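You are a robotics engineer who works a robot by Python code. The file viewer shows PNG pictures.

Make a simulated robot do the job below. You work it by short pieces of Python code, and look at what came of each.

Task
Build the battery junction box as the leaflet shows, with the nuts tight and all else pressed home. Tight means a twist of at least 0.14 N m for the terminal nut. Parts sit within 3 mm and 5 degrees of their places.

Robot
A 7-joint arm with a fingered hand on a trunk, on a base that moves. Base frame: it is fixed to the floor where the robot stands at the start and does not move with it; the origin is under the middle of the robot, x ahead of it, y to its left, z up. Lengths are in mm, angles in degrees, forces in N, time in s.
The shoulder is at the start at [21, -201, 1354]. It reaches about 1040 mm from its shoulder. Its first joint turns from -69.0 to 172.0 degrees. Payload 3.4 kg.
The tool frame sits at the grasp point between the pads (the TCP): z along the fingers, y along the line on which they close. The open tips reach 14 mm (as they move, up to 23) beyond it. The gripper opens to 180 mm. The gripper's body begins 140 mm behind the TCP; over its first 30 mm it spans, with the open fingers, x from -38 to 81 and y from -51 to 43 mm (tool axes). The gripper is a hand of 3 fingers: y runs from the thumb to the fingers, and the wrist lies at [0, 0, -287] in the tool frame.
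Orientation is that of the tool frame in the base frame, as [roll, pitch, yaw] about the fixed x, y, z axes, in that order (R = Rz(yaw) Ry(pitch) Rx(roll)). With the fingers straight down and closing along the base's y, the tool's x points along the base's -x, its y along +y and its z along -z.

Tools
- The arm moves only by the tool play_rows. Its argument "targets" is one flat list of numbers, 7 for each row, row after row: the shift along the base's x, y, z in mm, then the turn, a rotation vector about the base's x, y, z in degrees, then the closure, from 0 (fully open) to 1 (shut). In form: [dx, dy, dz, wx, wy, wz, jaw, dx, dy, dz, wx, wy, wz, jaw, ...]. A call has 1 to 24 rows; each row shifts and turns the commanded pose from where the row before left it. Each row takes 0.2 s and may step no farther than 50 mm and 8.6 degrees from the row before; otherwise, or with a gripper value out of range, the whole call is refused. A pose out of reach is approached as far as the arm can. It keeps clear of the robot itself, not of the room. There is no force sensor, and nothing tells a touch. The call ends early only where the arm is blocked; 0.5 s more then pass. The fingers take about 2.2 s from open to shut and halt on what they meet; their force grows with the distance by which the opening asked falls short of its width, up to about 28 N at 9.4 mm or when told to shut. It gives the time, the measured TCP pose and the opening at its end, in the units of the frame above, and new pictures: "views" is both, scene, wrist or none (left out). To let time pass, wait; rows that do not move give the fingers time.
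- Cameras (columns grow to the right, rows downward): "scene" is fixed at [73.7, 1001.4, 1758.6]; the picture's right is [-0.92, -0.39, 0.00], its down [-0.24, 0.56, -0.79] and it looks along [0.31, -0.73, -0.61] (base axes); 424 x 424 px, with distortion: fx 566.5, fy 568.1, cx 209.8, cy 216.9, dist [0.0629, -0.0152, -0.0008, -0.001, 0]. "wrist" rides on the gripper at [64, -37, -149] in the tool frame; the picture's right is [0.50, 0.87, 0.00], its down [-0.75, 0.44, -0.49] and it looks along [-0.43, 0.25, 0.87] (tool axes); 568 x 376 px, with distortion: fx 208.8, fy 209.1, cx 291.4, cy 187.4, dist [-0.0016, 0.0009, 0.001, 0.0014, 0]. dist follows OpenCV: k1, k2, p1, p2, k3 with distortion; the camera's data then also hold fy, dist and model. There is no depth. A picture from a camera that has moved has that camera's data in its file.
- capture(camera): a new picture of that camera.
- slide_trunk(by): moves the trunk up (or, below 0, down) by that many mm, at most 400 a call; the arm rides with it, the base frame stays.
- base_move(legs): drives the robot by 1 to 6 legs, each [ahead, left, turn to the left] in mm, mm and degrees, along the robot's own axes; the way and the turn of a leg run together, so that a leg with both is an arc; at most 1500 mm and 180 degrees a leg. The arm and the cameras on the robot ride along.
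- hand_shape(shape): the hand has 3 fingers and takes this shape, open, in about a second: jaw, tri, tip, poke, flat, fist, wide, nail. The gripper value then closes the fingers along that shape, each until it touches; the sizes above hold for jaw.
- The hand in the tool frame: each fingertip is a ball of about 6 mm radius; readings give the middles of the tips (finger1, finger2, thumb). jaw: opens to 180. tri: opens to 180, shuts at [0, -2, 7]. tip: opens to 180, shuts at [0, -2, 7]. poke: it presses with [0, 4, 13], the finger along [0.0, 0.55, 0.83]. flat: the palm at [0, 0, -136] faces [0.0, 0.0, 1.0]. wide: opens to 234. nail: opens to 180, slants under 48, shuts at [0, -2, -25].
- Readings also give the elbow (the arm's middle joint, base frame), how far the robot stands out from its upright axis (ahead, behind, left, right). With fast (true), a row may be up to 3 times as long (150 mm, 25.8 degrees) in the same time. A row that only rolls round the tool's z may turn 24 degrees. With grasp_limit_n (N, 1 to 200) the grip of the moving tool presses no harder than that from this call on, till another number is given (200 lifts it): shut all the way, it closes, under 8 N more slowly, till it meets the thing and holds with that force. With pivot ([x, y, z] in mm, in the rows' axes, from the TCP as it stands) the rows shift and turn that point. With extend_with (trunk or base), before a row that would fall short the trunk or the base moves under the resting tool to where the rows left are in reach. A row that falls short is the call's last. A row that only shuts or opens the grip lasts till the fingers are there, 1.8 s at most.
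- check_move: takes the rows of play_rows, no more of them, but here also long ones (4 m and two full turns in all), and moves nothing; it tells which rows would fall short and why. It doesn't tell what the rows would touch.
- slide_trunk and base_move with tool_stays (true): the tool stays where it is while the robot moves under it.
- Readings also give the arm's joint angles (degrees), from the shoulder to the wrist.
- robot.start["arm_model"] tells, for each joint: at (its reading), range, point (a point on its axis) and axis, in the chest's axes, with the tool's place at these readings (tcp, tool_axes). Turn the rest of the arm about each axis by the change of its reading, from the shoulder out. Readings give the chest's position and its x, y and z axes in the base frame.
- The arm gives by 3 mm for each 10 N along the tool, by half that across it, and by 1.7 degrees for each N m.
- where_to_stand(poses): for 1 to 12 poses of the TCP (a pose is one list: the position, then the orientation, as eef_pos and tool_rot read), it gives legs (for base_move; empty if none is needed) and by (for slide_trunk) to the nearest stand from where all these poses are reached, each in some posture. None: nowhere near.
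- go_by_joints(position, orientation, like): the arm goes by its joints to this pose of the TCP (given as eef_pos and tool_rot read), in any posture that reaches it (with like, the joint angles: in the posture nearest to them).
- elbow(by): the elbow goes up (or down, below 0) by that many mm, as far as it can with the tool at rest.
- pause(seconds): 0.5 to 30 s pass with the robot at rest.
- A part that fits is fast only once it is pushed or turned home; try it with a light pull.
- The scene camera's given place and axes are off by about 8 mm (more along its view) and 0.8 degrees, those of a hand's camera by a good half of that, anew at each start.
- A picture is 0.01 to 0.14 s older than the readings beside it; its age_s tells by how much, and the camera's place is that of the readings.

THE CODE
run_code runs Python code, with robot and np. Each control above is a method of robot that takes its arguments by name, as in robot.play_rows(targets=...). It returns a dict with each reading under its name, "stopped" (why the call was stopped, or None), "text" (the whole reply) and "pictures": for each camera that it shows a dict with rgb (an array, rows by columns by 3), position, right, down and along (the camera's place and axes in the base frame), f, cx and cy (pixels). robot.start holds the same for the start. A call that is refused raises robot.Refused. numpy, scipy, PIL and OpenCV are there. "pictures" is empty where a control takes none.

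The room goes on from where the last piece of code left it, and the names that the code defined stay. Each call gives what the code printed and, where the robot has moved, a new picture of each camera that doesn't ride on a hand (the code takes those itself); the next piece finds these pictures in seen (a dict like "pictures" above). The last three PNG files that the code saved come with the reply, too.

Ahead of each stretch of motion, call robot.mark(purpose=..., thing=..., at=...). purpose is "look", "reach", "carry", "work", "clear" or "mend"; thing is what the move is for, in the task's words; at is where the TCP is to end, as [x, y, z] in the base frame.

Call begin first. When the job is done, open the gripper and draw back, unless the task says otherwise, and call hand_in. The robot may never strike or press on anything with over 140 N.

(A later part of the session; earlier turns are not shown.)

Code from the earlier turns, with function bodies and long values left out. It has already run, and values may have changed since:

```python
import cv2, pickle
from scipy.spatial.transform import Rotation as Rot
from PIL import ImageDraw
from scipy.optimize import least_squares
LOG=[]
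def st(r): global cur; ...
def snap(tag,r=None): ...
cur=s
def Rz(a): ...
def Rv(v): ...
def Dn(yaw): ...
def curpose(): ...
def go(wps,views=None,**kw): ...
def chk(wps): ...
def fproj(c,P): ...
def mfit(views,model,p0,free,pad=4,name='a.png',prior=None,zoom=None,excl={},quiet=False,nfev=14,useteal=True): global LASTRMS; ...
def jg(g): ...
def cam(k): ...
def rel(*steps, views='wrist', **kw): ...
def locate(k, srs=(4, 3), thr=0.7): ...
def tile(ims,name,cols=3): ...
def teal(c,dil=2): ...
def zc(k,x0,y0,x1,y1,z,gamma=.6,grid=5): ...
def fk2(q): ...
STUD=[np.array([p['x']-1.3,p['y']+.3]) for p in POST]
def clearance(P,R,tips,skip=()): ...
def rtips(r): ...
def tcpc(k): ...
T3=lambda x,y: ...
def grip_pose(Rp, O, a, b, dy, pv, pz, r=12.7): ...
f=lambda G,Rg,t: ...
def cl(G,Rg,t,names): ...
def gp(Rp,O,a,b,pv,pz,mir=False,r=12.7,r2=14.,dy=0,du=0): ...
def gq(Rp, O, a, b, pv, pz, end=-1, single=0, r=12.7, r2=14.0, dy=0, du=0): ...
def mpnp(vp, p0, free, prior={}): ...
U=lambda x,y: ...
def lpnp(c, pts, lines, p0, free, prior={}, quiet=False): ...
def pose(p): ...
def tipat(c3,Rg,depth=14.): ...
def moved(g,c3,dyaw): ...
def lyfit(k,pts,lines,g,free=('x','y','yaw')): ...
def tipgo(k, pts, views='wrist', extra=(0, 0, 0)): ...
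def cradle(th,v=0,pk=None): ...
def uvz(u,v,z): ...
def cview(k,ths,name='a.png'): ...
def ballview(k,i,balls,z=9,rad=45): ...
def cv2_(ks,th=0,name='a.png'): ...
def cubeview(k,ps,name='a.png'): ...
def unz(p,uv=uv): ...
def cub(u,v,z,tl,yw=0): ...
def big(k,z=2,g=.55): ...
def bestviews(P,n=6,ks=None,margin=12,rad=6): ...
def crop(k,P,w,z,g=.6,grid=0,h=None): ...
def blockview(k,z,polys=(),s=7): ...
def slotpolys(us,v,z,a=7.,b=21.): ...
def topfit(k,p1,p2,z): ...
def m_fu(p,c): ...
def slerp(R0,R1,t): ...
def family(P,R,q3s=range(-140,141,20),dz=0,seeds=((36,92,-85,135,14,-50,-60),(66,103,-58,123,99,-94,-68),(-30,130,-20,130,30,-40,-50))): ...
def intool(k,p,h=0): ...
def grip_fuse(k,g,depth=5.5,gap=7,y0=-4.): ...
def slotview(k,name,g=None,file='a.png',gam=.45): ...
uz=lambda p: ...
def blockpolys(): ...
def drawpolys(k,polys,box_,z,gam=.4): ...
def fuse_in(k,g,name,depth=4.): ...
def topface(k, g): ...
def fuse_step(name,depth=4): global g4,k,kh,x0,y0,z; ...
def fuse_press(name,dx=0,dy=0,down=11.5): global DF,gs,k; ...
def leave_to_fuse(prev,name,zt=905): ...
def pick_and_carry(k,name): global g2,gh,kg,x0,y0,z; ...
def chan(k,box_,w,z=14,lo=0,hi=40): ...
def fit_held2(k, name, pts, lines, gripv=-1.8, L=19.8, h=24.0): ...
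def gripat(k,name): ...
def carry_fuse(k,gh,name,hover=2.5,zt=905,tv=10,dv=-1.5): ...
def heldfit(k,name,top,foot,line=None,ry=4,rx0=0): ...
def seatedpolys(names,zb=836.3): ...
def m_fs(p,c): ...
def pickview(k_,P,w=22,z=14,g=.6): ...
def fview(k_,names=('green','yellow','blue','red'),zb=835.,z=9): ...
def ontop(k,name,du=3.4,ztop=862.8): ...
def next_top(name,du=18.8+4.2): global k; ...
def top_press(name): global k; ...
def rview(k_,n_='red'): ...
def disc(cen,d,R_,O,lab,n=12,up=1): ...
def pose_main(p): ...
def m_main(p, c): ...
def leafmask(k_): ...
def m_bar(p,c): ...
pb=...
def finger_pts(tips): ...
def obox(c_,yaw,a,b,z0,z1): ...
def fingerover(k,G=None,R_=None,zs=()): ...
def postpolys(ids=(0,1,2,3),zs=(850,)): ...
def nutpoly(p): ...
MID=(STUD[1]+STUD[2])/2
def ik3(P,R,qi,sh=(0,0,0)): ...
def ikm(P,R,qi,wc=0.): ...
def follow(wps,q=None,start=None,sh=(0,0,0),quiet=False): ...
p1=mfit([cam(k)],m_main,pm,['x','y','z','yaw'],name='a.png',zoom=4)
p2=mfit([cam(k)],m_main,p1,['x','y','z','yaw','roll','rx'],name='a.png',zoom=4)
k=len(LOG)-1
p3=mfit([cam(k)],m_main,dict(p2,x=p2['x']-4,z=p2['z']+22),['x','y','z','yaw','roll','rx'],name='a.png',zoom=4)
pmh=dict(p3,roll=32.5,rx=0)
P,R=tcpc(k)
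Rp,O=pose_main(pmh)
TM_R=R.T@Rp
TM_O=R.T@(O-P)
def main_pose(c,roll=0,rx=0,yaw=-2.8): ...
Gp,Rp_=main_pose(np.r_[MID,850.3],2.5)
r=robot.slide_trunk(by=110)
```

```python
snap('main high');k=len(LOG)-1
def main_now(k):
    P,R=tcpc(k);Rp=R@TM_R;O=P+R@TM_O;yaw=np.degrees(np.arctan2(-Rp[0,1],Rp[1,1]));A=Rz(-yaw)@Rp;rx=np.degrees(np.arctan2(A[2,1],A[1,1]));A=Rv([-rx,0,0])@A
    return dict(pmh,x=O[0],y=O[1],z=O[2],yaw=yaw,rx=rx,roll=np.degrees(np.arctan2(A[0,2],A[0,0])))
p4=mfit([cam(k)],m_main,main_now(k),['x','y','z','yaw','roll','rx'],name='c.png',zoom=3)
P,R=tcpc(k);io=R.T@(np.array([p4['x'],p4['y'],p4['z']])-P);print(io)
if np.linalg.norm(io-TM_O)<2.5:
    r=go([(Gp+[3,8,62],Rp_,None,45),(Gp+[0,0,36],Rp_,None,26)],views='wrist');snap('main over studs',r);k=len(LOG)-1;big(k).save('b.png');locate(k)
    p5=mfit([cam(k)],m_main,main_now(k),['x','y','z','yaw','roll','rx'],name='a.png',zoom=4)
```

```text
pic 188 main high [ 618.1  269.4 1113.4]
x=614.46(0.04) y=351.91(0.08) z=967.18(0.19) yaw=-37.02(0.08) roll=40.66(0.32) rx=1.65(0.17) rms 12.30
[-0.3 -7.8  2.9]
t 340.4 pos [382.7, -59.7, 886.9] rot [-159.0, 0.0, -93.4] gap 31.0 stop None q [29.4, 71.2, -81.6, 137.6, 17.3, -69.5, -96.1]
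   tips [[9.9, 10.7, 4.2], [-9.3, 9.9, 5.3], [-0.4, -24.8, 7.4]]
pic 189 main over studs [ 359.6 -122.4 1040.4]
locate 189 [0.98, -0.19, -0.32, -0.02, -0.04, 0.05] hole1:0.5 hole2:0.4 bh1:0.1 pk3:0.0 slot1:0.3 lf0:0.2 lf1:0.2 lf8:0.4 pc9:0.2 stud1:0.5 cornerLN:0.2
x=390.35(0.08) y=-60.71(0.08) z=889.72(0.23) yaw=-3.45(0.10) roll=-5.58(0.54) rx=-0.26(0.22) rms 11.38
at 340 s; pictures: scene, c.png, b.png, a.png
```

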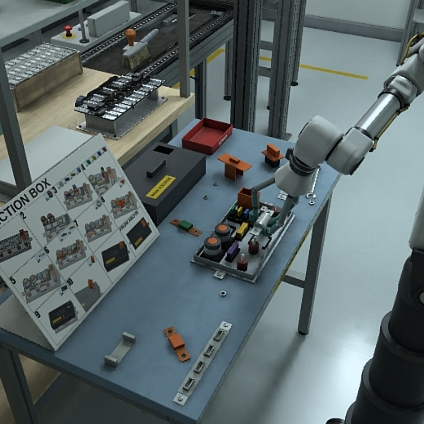

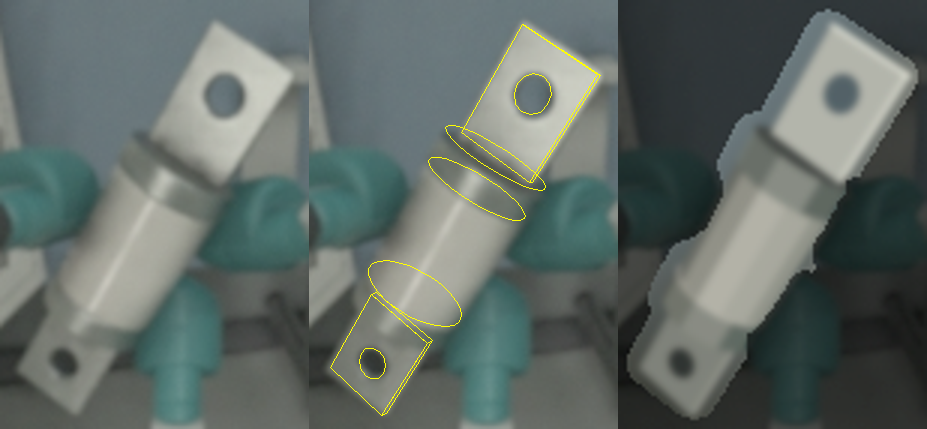

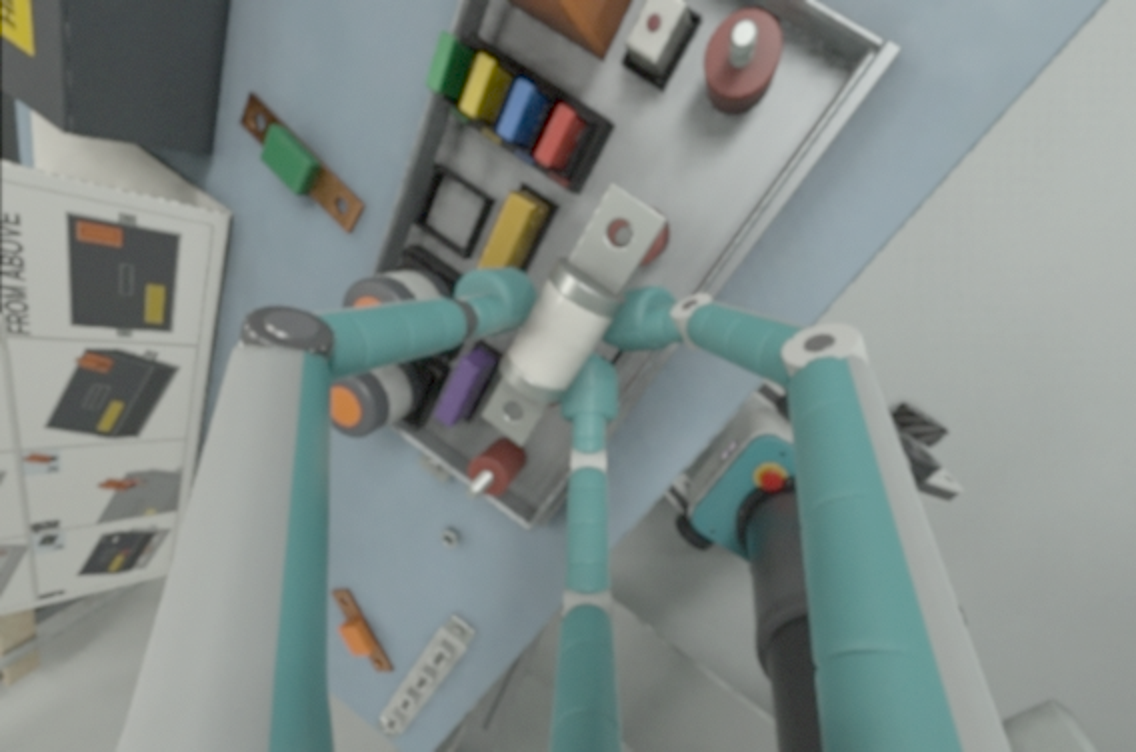

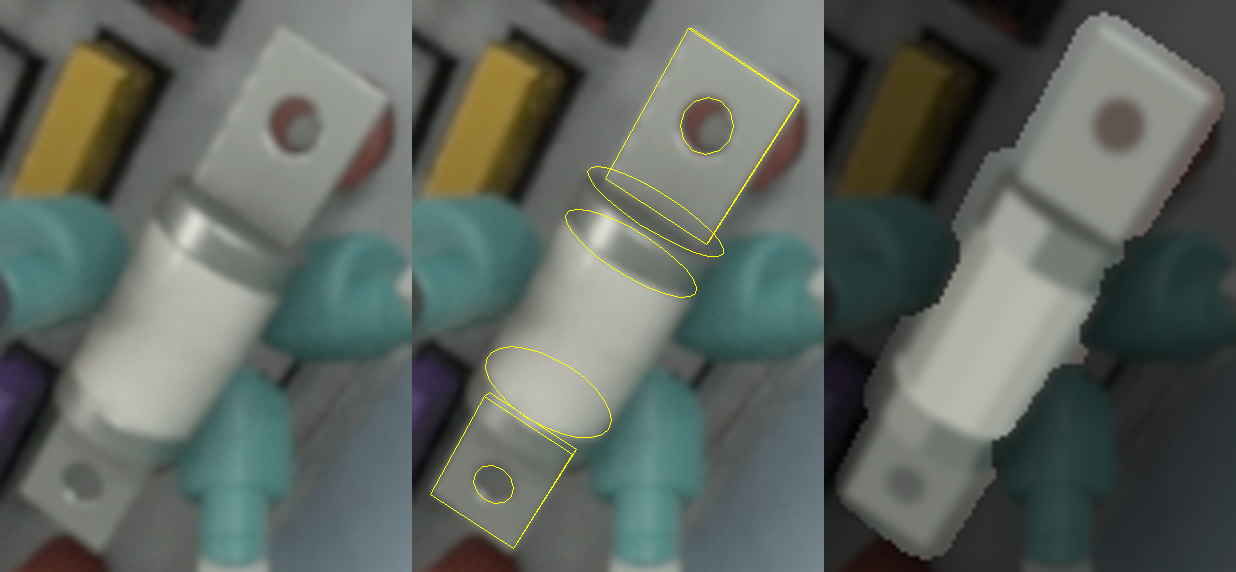

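```python
from scipy.ndimage import map_coordinates
def edgepts(c,Ps,Ts,rng=2.2,sm=.6,minmag=2.0,mask=None):
    # Ps 3D points, Ts 3D tangents -> measured edge points, normals, strength
    im=c['rgb'].astype('f4');im=cv2.GaussianBlur(im,(0,0),sm);uv=fproj(c,Ps);t=fproj(c,Ps+Ts*.2)-uv;t/=np.linalg.norm(t,axis=1)[:,None];n=np.c_[-t[:,1],t[:,0]]
    s=np.arange(-rng-.5,rng+.51,.125);prof=0
    for o in (-.8,0,.8):
        X=uv[:,None]+n[:,None]*s[None,:,None]+t[:,None]*o
        prof=prof+np.stack([map_coordinates(im[...,i],[X[...,1],X[...,0]],order=3,mode='nearest') for i in range(3)],-1)/3
    g=np.linalg.norm(prof[:,8:]-prof[:,:-8],axis=-1);sc=s[4:-4];i=g.argmax(1);mag=g.max(1);ok=(i>0)&(i<len(sc)-1)&(mag>minmag)
    if mask is not None: ok&=map_coordinates(mask.astype('f4'),[uv[:,1],uv[:,0]],order=1)<.1
    return uv+n*sc[i][:,None],n,mag*ok
def edgefit(cams,geom,p0,free,prior=None,its=(2.5,1.8,1.3),name=None,z=5,gam=.6):
    # geom(p,i)->(points,tangents) for camera i
    p=dict(p0)
    for rng in its:
        M=[edgepts(c,*geom(p,i),rng,mask=(teal(c,1) if c['rgb'].shape[1]==568 else None)) for i,c in enumerate(cams)]
        def f(x):
            q=dict(p,**dict(zip(free,x)));out=[((fproj(c,geom(q,i)[0])-m[0])*m[1]).sum(1)*np.minimum(m[2]/15,1)/.25 for i,(c,m) in enumerate(zip(cams,M))]
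            return np.r_[np.concatenate(out),[(q[n]-v[0])/v[1] for n,v in (prior or {}).items()]]
        r=least_squares(f,[p[n] for n in free],loss='cauchy');p.update(zip(free,r.x))
    sd=np.sqrt(np.diag(np.linalg.pinv(r.jac.T@r.jac)))*1.5;print(' '.join('%s=%.2f(%.2f)'%(n,p[n],s) for n,s in zip(free,sd)),'med %.2f'%(np.median(abs(r.fun))*.25))
    if name:
        ims=[]
        for i,(c,m) in enumerate(zip(cams,M)):
            uv=fproj(c,geom(p,i)[0]);x0,y0=np.maximum(uv.min(0)-10,0).astype(int);x1,y1=np.minimum(uv.max(0)+10,c['rgb'].shape[1::-1]).astype(int);I=zc(c,x0,y0,x1,y1,z,gam,0);d=ImageDraw.Draw(I)
            for a,b,w in zip(uv,m[0],m[2]):
                a=(a-[x0-.5,y0-.5])*z;b=(b-[x0-.5,y0-.5])*z;d.ellipse([*(a-1),*(a+1)],fill=(255,0,0))
                if w>0: d.point(tuple(b),fill=(255,255,0))
            ims.append(I)
        tile(ims,name,3)
    return p
def seg(a,b,n):
    a=np.array(a,float);b=np.array(b,float);t=np.linspace(0,1,n)[:,None];return a+(b-a)*t,np.tile((b-a)/np.linalg.norm(b-a),(n,1))
def circ(c,r,n,a0=0,a1=360):
    t=np.radians(np.linspace(a0,a1,n,endpoint=(a1-a0)<360));return np.array(c,float)+np.c_[r*np.cos(t),r*np.sin(t),0*t],np.c_[-np.sin(t),np.cos(t),0*t]
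def cat(L,R_=np.eye(3),O=0): return np.concatenate([l[0] for l in L])@R_.T+O,np.concatenate([l[1] for l in L])@R_.T
def g_main(p):
    R_,O=pose_main(p);w=p['w']/2;E=p['S']/2+p['e'];L=[]
    for s in (-1,1):
        y0=27.5 if s<0 else 38
        L+=[seg((-w+2,s*E,1.25),(w-2,s*E,1.25),14),seg((-w,s*y0,1.25),(-w,s*(E-2),1.25),12),seg((w,s*y0,1.25),(w,s*(E-2),1.25),12),circ((0,s*p['S']/2,.9),p['dh']/2,16)]
    return cat(L,R_,O)
def tocam(k,k0):
    # picture k as if taken from the camera of k0 (for things that ride with the hand)
    c=dict(cam(k0));c['rgb']=LOG[k]['rgb'];return c
for ks in ([187],[188],[189],[188,189]):
    pe=edgefit([tocam(j,189) for j in ks],lambda p,i:g_main(p),dict(p5,roll=2,e=11.5,w=22),['x','y','z','yaw','roll','rx','w','e','dh'],name='a.png',prior={'rx':(0,3)})
drawpolys(189,postpolys(),(225,0,410,260),4,.6).save('b.png')
```

```text
x=391.75(0.34) y=-59.45(0.34) z=882.32(1.68) yaw=-2.63(0.24) roll=4.42(2.33) rx=3.88(1.16) w=23.06(0.43) e=12.68(0.30) dh=10.33(0.31) med 0.09
x=391.48(0.26) y=-59.23(0.24) z=882.99(1.26) yaw=-2.99(0.19) roll=1.53(1.82) rx=3.73(0.92) w=22.35(0.28) e=12.73(0.22) dh=10.07(0.24) med 0.07
x=390.64(0.20) y=-60.51(0.21) z=888.03(0.93) yaw=-3.42(0.15) roll=2.92(1.58) rx=0.53(0.68) w=22.38(0.25) e=11.92(0.17) dh=9.12(0.18) med 0.08
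x=390.58(0.16) y=-60.45(0.17) z=888.28(0.76) yaw=-3.40(0.13) roll=1.91(2.07) rx=0.55(0.65) w=22.13(0.22) e=11.89(0.15) dh=9.20(0.15) med 0.18
at 340 s; pictures: a.png, b.png
```

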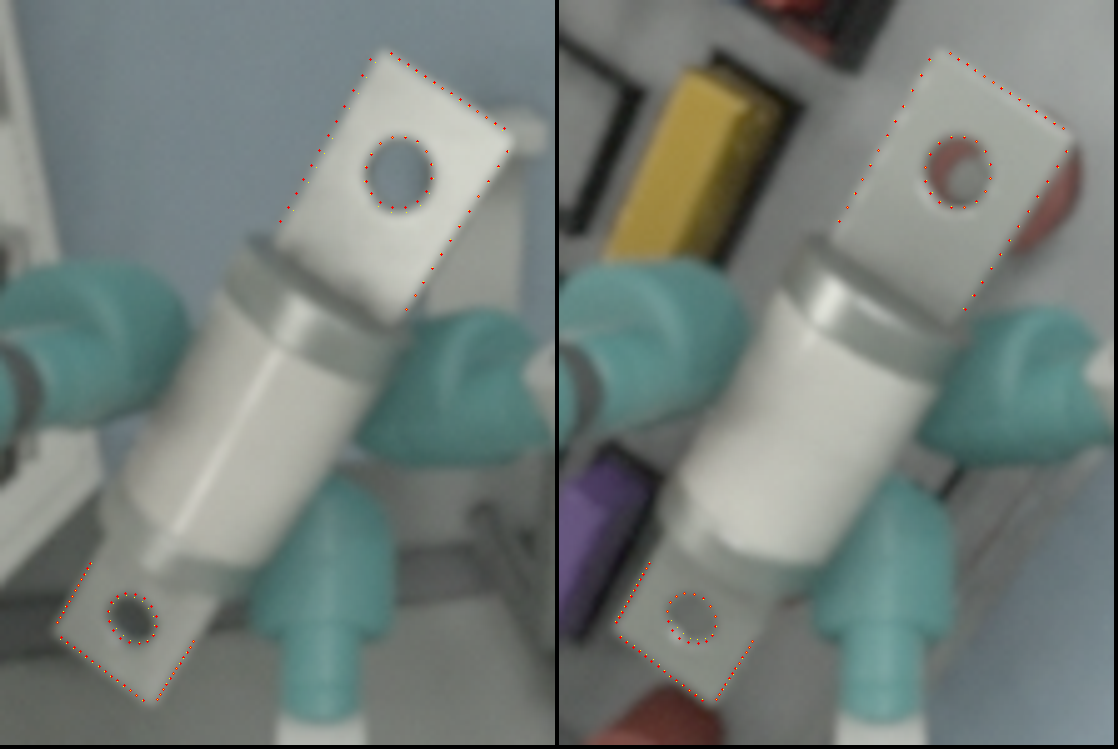

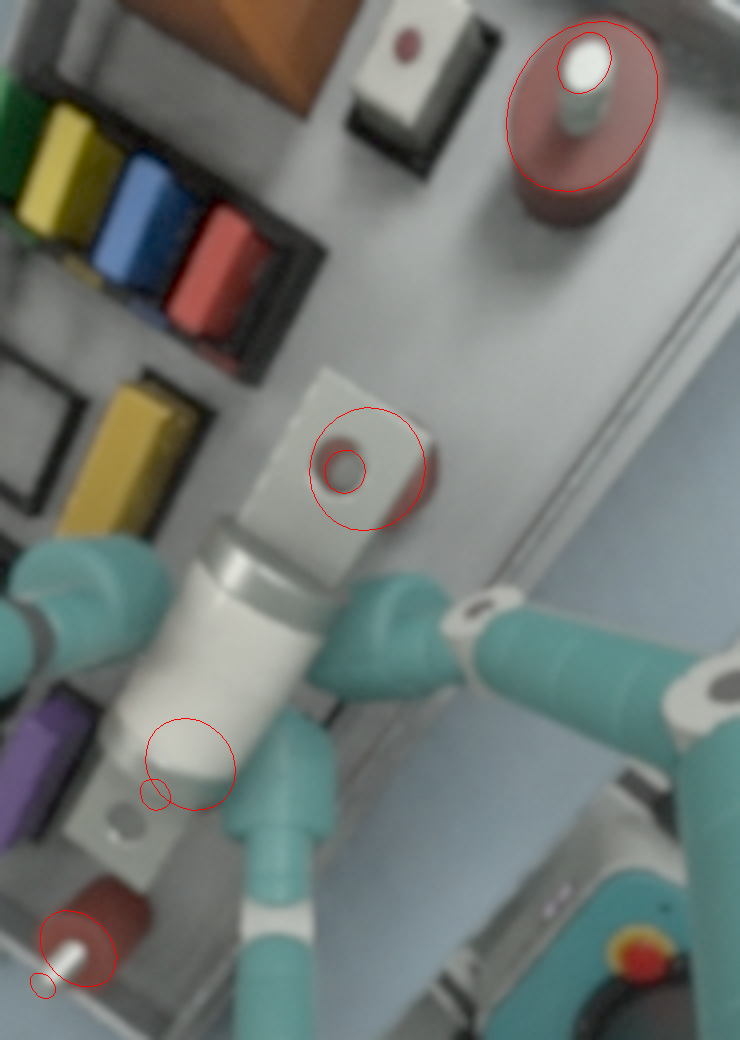

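```python
pe=edgefit([cam(189)],lambda p,i:g_main(p),dict(pe,z=886.2,rx=1),['x','y','yaw','roll','rx','w','e','dh'],prior={'rx':(0,1.5)})
P,R=tcpc(189);Rp,O=pose_main(pe);TM_R=R.T@Rp;TM_O=R.T@(O-P);pmh=dict(pe);print(TM_O)
G,Rg=main_pose(np.r_[MID,874.5],pe['roll'],pe['rx']*.5);d=G-P;w=Rot.from_matrix(Rg@R.T).as_rotvec(degrees=True);print(d,w)
r=rel((*d,w,None,2));snap('main low',r);k=len(LOG)-1;locate(k)
pe2=edgefit([cam(k)],lambda p,i:g_main(p),main_now(k),['x','y','yaw'],name='a.png')
def holes(p):
    R_,O=pose_main(p);return [O+R_@[0,s*p['S']/2,0] for s in (1,-1)]
print(holes(pe2),STUD[1],STUD[2])
def holeview(k,Hs,ids,z=14,w=14):
    ims=[]
    for H,i in zip(Hs,ids):
        x,y=fproj(cam(k),np.array([H]))[0].round().astype(int);bx=(x-w,y-w,x+w,y+w);ims+=[zc(k,*bx,z,.8,0),drawpolys(k,postpolys([i])[1:],bx,z,.8)]
    tile(ims,'b.png',4)
holeview(k,holes(pe2),(1,2))
```

```text
x=391.01(0.06) y=-60.13(0.12) yaw=-3.23(0.11) roll=3.35(1.59) rx=1.59(0.37) w=22.72(0.20) e=12.21(0.14) dh=9.24(0.21) med 0.14
[-0.9 -8.   4.5]
[  1.4   2.  -11.7] [-0.8  0.   0.4]
t 341.3 pos [383.7, -57.7, 875.7] rot [-158.8, -0.4, -92.9] gap 31.0 stop None q [28.8, 69.8, -82.1, 135.9, 15.8, -69.3, -96.3]
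   tips [[9.9, 10.7, 4.2], [-9.3, 9.9, 5.3], [-0.4, -24.8, 7.4]]
pic 190 main low [ 360.2 -119.2 1029.2]
locate 190 [0.16, -0.22, -0.18, -0.11, -0.06, 0.08] hole1:0.7 hole2:0.4 pk3:0.1 lf0:0.1 lf1:0.2 lf8:0.4 pc8:0.3 pc9:0.4 strip2:0.2 stud1:0.5 cornerLN:0.2
x=392.07(0.06) y=-57.50(0.08) yaw=-2.72(0.08) med 0.18
[array([394.1, -15.6, 875.8]), array([390.1, -99.4, 873.9])] [394.5 -16.2] [390.4 -99.9]
at 341 s; pictures: scene, a.png, b.png
```

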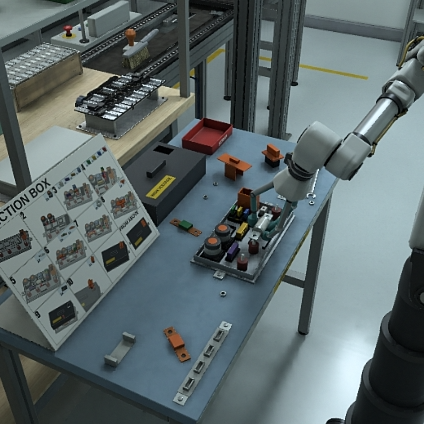

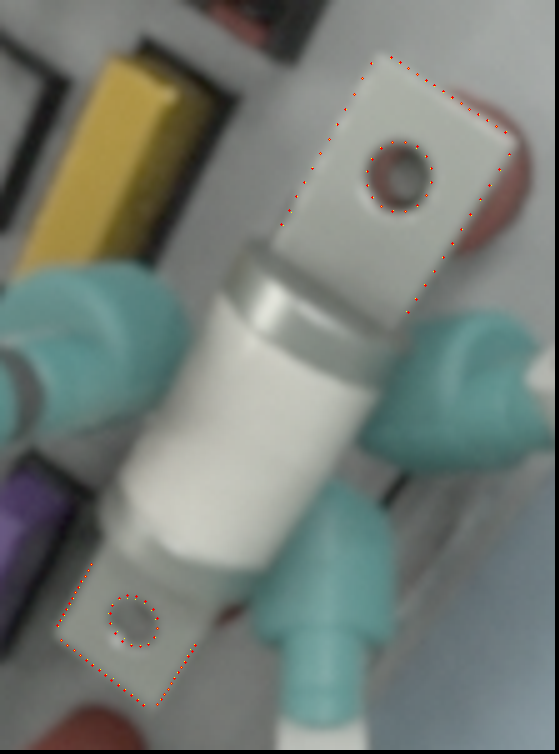

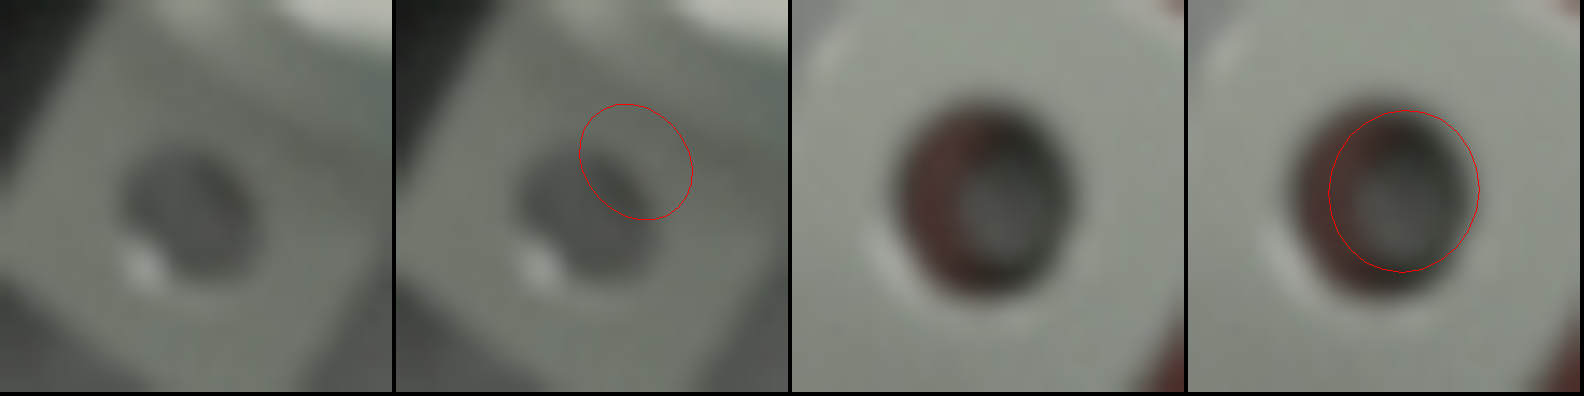

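```python
r=rel((.3,-.5,-2.5,0,None,1),(0,0,-7,0,None,2));snap('main enter',r);k=len(LOG)-1;locate(k)
pe3=edgefit([cam(k)],lambda p,i:g_main(p),main_now(k),['x','y','yaw'],name='a.png');print(holes(pe3),main_now(k)['x'],main_now(k)['y'])
holeview(k,holes(pe3),(1,2))
```

```text
t 342.4 pos [385.5, -56.4, 865.1] rot [-158.8, -0.4, -92.8] gap 31.0 stop None q [28.2, 69.1, -82.4, 134.6, 15.0, -68.5, -96.1]
   tips [[9.9, 10.7, 4.2], [-9.3, 9.9, 5.3], [-0.4, -24.8, 7.4]]
pic 191 main enter [ 361.3 -119.2 1019.4]
locate 191 [0.09, -0.25, -0.59, -0.19, -0.06, 0.06] hole1:0.6 hole2:0.8 pk3:0.0 lf1:0.3 lf8:0.2 pc8:0.4 pc9:0.4 stud1:0.8 cornerLN:0.3
x=392.78(0.07) y=-57.32(0.07) yaw=-2.71(0.09) med 0.19
[array([394.8, -15.4, 866.5]), array([390.8, -99.3, 864.5])] 393.06681504342754 -57.035511933526
at 342 s; pictures: scene, a.png, b.png
```

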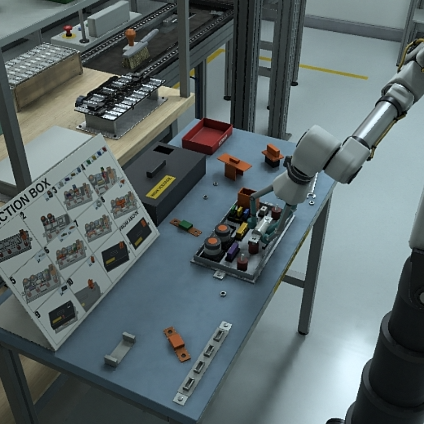

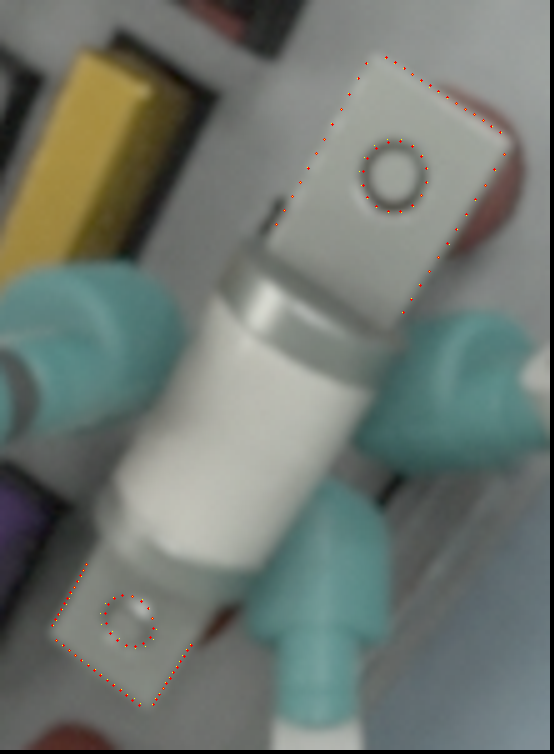

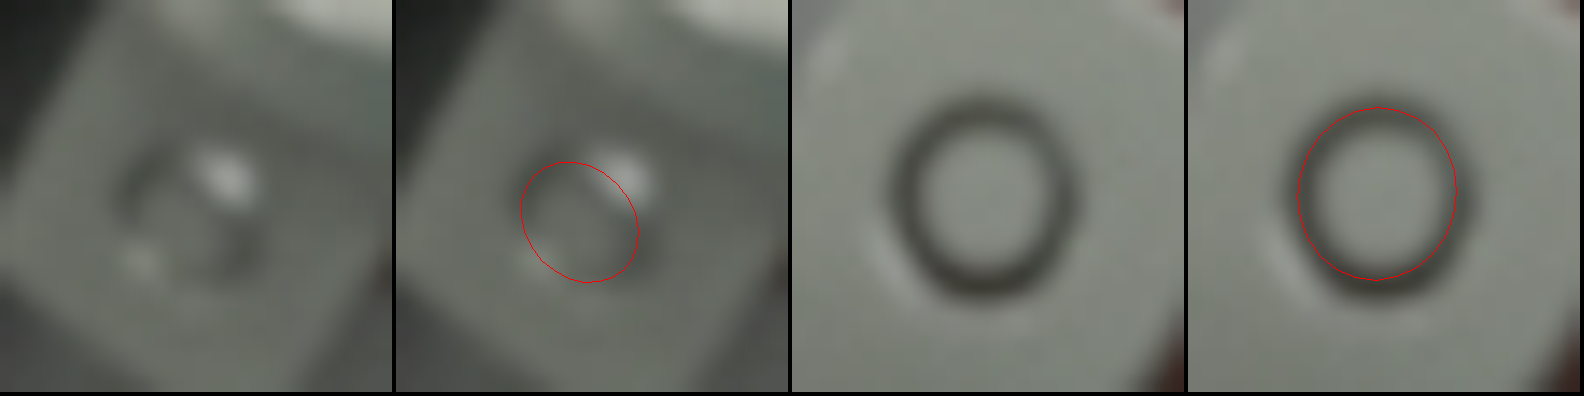

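```python
r=rel((-.2,-.5,-7,0,None,1),(0,0,-5,0,None,1),(0,0,-3.5,0,None,1));snap('main seated',r);k=len(LOG)-1;locate(k)
pe3=edgefit([cam(k)],lambda p,i:g_main(p),main_now(k),['x','y','yaw'],name='a.png');print(holes(pe3),main_now(k)['x'],main_now(k)['y'])
holeview(k,holes(pe3),(1,2));big(k).save('c.png')
```

```text
t 343.4 pos [382.8, -57.0, 852.1] rot [-158.8, -0.4, -92.9] gap 31.0 stop None q [27.3, 68.1, -82.8, 132.4, 13.7, -67.2, -95.8]
   tips [[9.9, 10.7, 4.2], [-9.3, 9.9, 5.3], [-0.4, -24.8, 7.4]]
pic 192 main seated [ 362.  -119.4 1004.9]
locate 192 [0.34, 0.22, -0.68, -0.27, -0.0, 0.21] hole1:1.0 hole2:0.5 pk3:0.2 lf8:0.2 pc1:1.4 pc8:0.3 pc9:0.7 stud1:0.3 stud2:1.6 cornerLN:0.8
x=392.82(0.06) y=-57.17(0.09) yaw=-2.75(0.08) med 0.07
[array([394.8, -15.2, 852.1]), array([390.8, -99.1, 850.1])] 393.12643301150064 -56.989431426620776
at 343 s; pictures: scene, a.png, b.png, c.png
```

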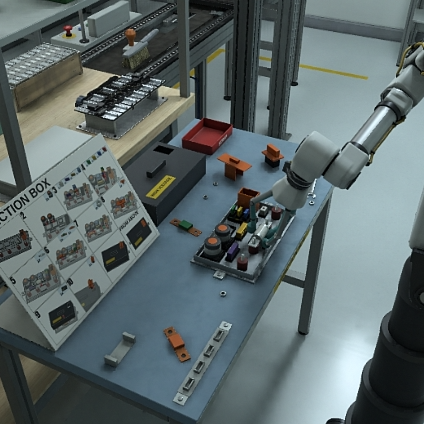

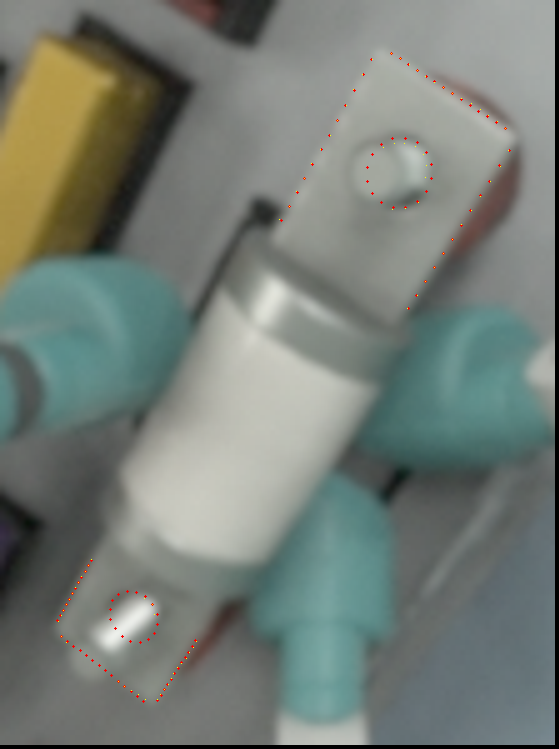

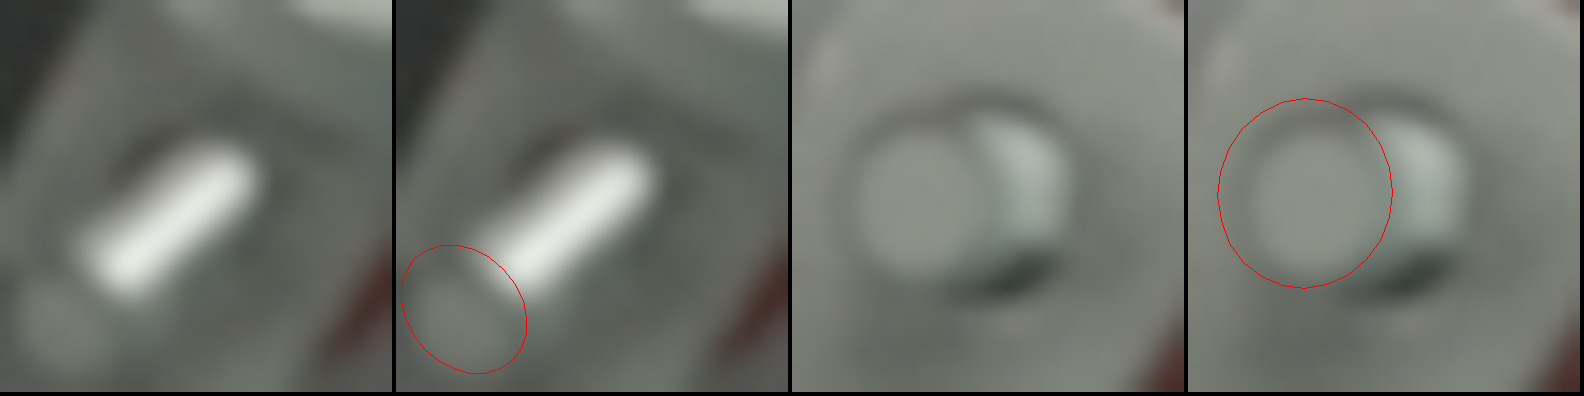

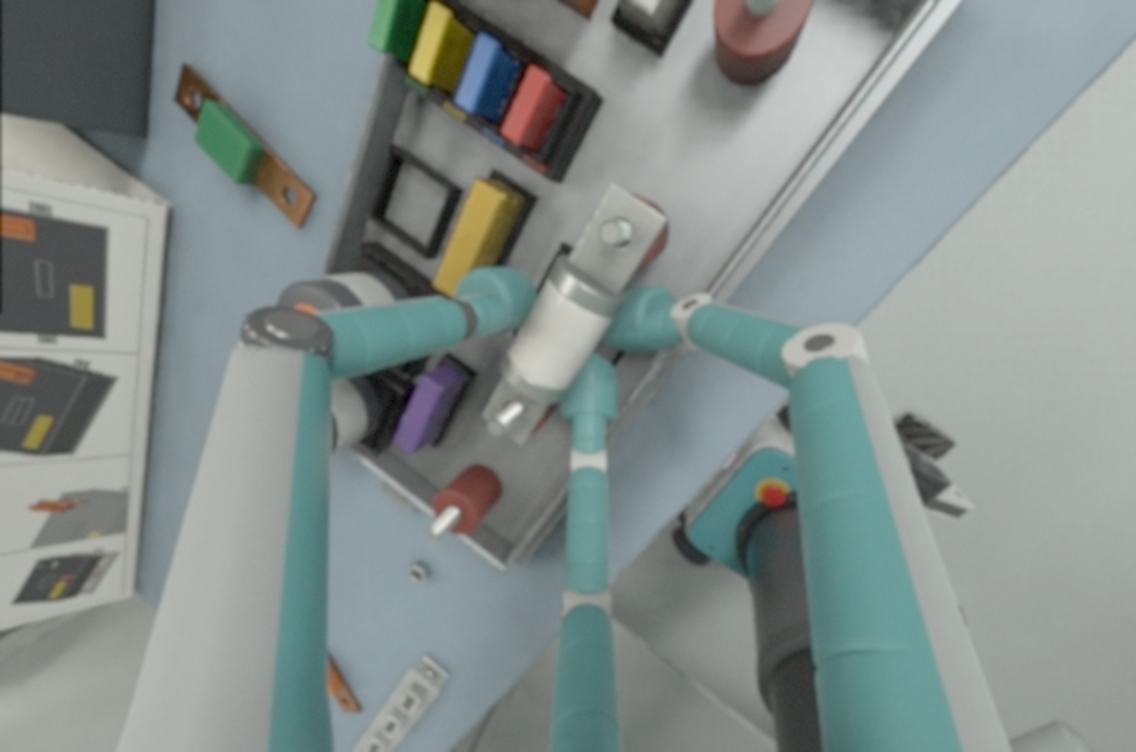

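```python
print(pb)
r=rel((0,0,-1.2,0,None,1))
P,R=curpose();Hb=np.array([pb['x'],pb['y'],872.])+Rz(320.3)@[0,-4.5,0]*1
follow([('up',P-R[:,2]*28,R),('up2',P+[-6,25,58],slerp(R,Dn(320.3),.12)),('hov',Hb,Dn(320.3))])
robot.mark(purpose='clear',thing='main fuse',at=[float(x) for x in P-R[:,2]*28])
r=rel((0,0,0,0,jg(45),2),(*(-R[:,2]*10),0,None,1),(*(-R[:,2]*18),0,None,1));snap('main released',r);k=len(LOG)-1;locate(k);big(k).save('c.png')
pe4=edgefit([cam(k)],lambda p,i:g_main(p),dict(pe3,x=392.4,y=-58,z=850.3,roll=0,rx=0),['x','y','z','yaw','roll'],name='a.png')
```

```text
{'x': 442.1051947320806, 'y': 322.0868273908477, 'z': 819.5, 'yaw': 50.30924562532796, 'rx': 0, 'ry': 0, 'S': 72.44174043726348, 'e': 11.251193862598628, 'w': 21.140140978900504, 't': 3.301229556047606, 'dh': 8.999112789444037, 'bw': 23.198395745402628, 'bl': 32.49269493277772, 'bh': 9.726951874291583}
t 344.0 pos [382.7, -57.0, 851.6] rot [-158.8, -0.4, -92.9] gap 31.0 stop None q [27.3, 68.1, -82.8, 132.4, 13.6, -67.1, -95.8]
   tips [[9.9, 10.7, 4.2], [-9.3, 9.9, 5.3], [-0.4, -24.8, 7.4]]
  up           [ 28.  72. -82. 137.  15. -68. -96.] err 0.0
  up2          [  33.   70.  -81.  141.   23.  -73. -104.] err 0.0
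  hov          [  55.   11.  -88.  100.   55.  -91. -142.] err 0.0
t 345.9 pos [373.0, -57.4, 875.5] rot [-158.8, -0.4, -92.9] gap 46.0 stop None q [27.6, 70.6, -82.4, 136.9, 14.3, -69.2, -95.4]
   tips [[26.0, 14.6, 6.8], [-26.1, 14.9, 9.0], [-0.4, -29.3, 7.0]]
pic 193 main released [ 351.7 -119.9 1029.5]
locate 193 [1.25, 0.54, -0.45, -0.26, 0.01, 0.25] hole1:0.4 hole2:0.5 pk3:0.2 lf0:0.2 lf1:0.2 lf8:0.3 pc1:0.8 pc2:0.2 pc8:0.2 pc9:0.4 stud1:0.5 stud2:2.0 cornerLN:0.5
x=391.35(0.13) y=-57.88(0.08) z=851.56(0.50) yaw=-3.11(0.08) roll=3.93(1.14) med 0.06
at 346 s; pictures: scene, c.png, a.png
```

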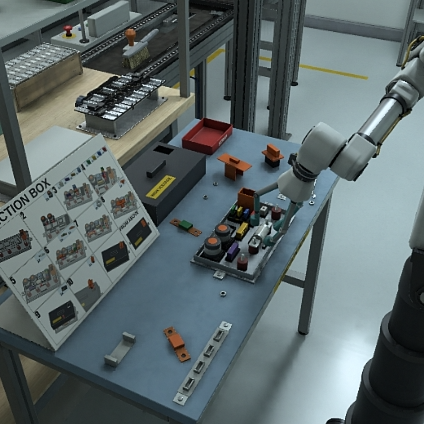

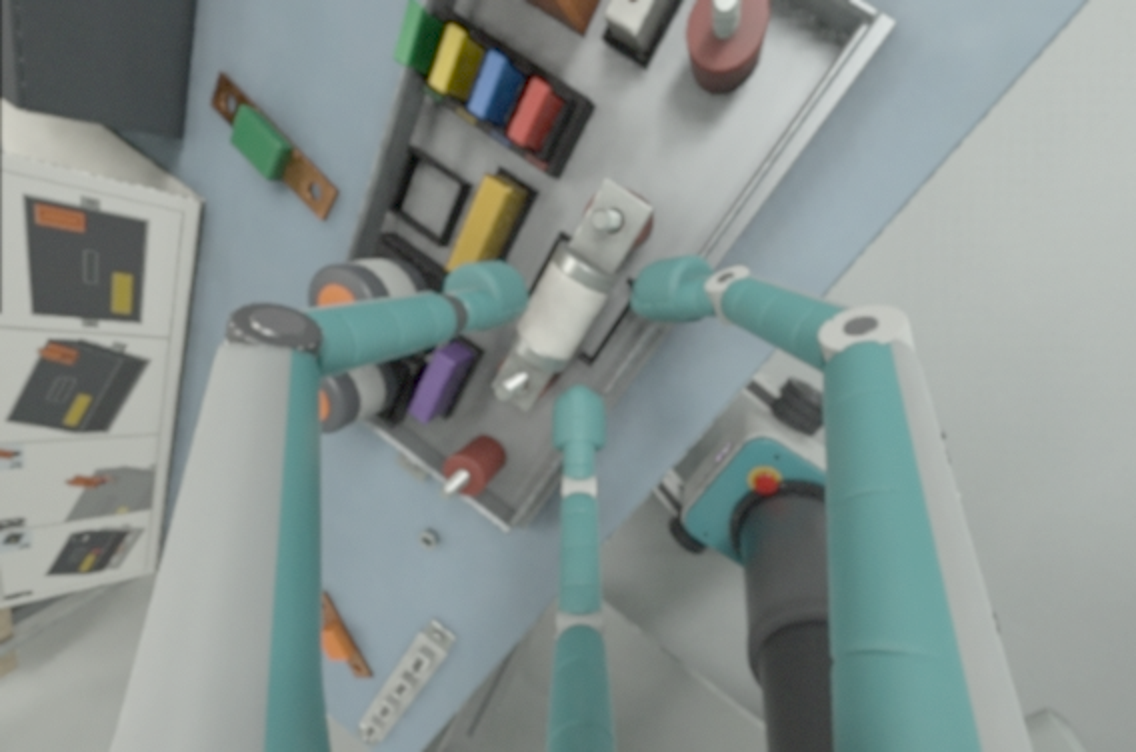

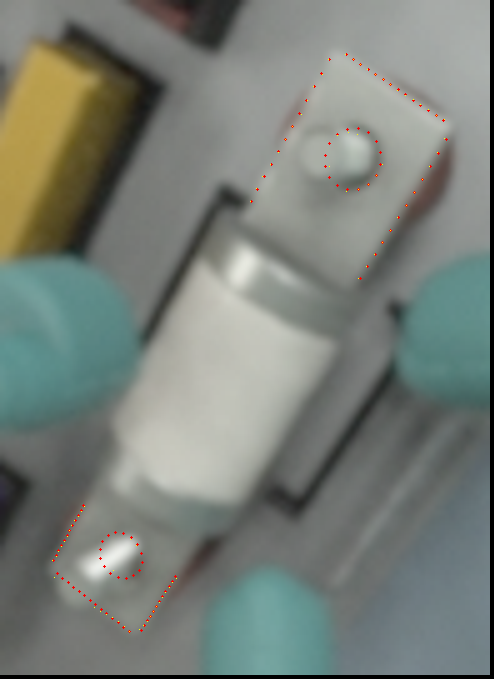

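```python
P,R=curpose();Rb=Dn(320.3);Gb=np.array([pb['x'],pb['y'],833.5])-Rb@[0,-5.5,0]
robot.mark(purpose='reach',thing='orange busbar',at=[float(x) for x in Gb])
r=go([(P+[2,10,26],slerp(R,Rb,.1),None,45),(P+[12,60,36],slerp(R,Rb,.25),None,45),(Gb+[-3,-14,55],Rb,jg(48),45),(Gb+[0,0,32],Rb,None,45)],views='wrist');snap('bus hover',r);k=len(LOG)-1;big(k).save('c.png')
pb1=mfit([cam(k)],m_bar,dict(pb,S=70,e=11.5),['x','y','yaw','z','bh','bl','bw','e','w'],name='a.png',zoom=4)
```

```text
t 348.9 pos [439.2, 317.9, 866.1] rot [179.7, -0.5, -39.7] gap 46.9 stop None q [55.0, 10.3, -89.3, 99.2, 54.7, -90.5, -141.5]
   tips [[26.0, 14.6, 6.8], [-26.1, 14.9, 9.0], [0.5, -29.6, 7.0]]
pic 194 bus hover [ 511.9  306.5 1016.4]
x=441.49(0.59) y=321.80(0.17) yaw=50.40(0.16) z=818.68(1.71) bh=8.56(0.71) bl=31.79(0.41) bw=24.23(0.38) e=11.06(0.45) w=21.80(0.32) rms 6.96
at 349 s; pictures: scene, c.png, a.png
```

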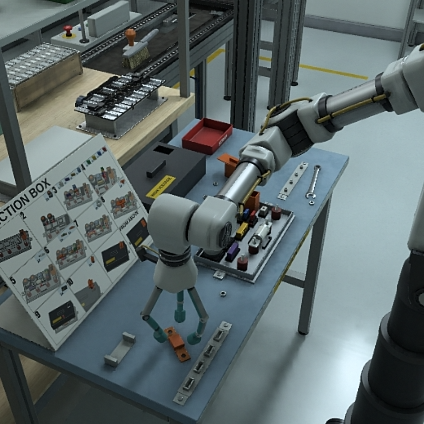

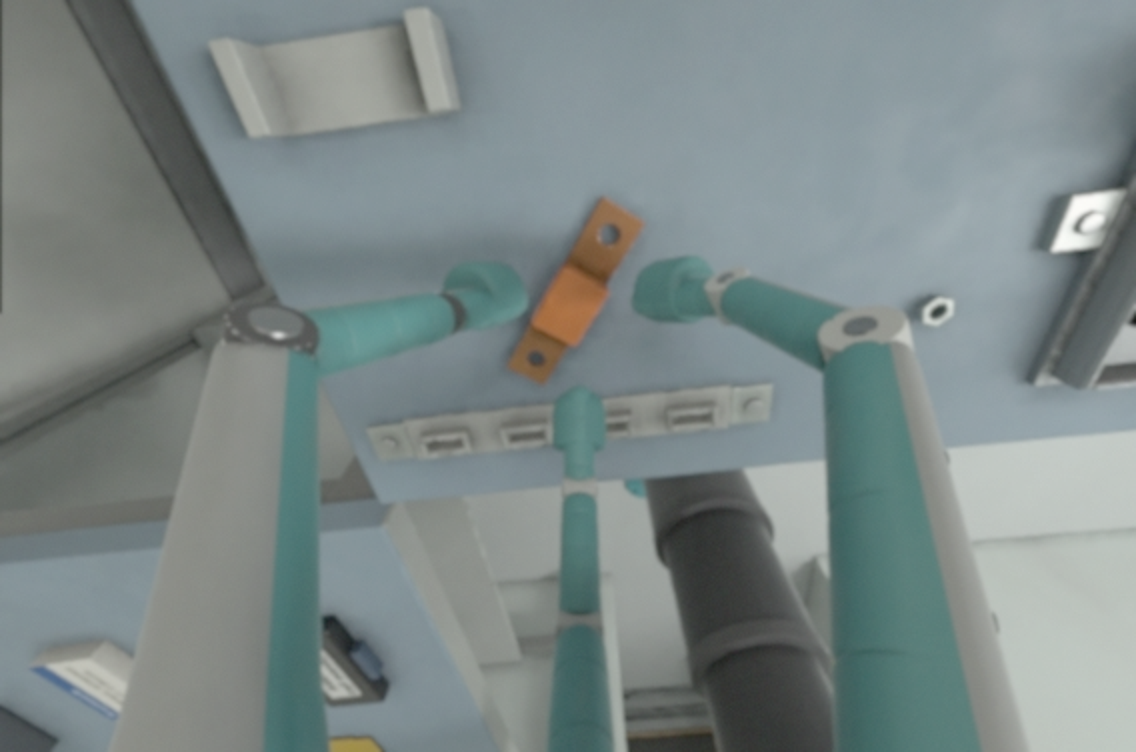

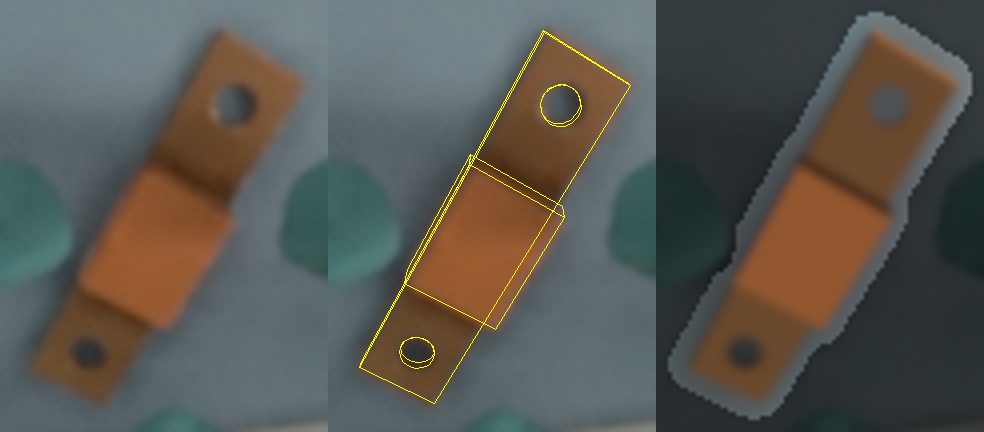

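```python
def g_bar(p,c=None,blk=True):
    R_,O=pose(p);w=p['w']/2;E=p['S']/2+p['e'];t=p['t'];L=[];cl_=R_.T@(c['position']-O) if c is not None else None
    def vis(P):
        # is the line of sight free of the block?
        if cl_ is None: return np.ones(len(P),bool)
        s=np.linspace(.002,.2,60)[None,:,None];Q=P[:,None]+(cl_-P)[:,None]*s
        return ~((abs(Q[...,0])<12.6)&(abs(Q[...,1])<17.5)&(Q[...,2]<14.5)).any(1)
    for s in (-1,1):
        for l in [seg((-w+2,s*E,t),(w-2,s*E,t),12),seg((-w,s*19,t),(-w,s*(E-2),t),12),seg((w,s*19,t),(w,s*(E-2),t),12),circ((0,s*p['S']/2,t-.3),p['dh']/2,16)]:
            L.append(l)
    P,T=cat(L)
    if cl_ is not None:
        # side edges that face the camera show their lower rim as the outline
        n=len(P)//2
        for j,s in enumerate((-1,1)):
            o=j*n
            if s*cl_[1]>E: P[o:o+12,2]=0
            if cl_[0]<-w: P[o+12:o+24,2]=0
            if cl_[0]>w: P[o+24:o+36,2]=0
    return P@R_.T+O,T@R_.T
for ks in ([194],[185],[184,185,187,194]):
    cs=[cam(j) for j in ks];pq=edgefit(cs,lambda p,i:g_bar(p,cs[i]),dict(pb1,z=819.5,t=3),['x','y','z','yaw','rx','w','e','dh'],name='a.png',z=4,its=(3,2,1.3))
tile([crop(j,[442,322,826],42,5) for j in [b[1] for b in bestviews([442,322,826],40)][::4][:8]],'b.png',4)
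```

```text
x=442.65(0.53) y=321.68(0.13) z=823.34(1.94) yaw=50.53(0.35) rx=-1.47(1.63) w=21.34(0.29) e=11.36(0.26) dh=8.72(0.27) med 0.10
x=441.62(3.36) y=322.34(0.83) z=820.23(3.00) yaw=49.71(0.47) rx=0.75(0.89) w=20.43(0.46) e=10.23(0.27) dh=8.41(0.24) med 0.07
x=442.35(0.14) y=321.75(0.05) z=821.86(0.18) yaw=50.13(0.10) rx=0.19(0.17) w=21.70(0.09) e=11.44(0.12) dh=8.70(0.15) med 0.07
at 349 s; pictures: a.png, b.png
```

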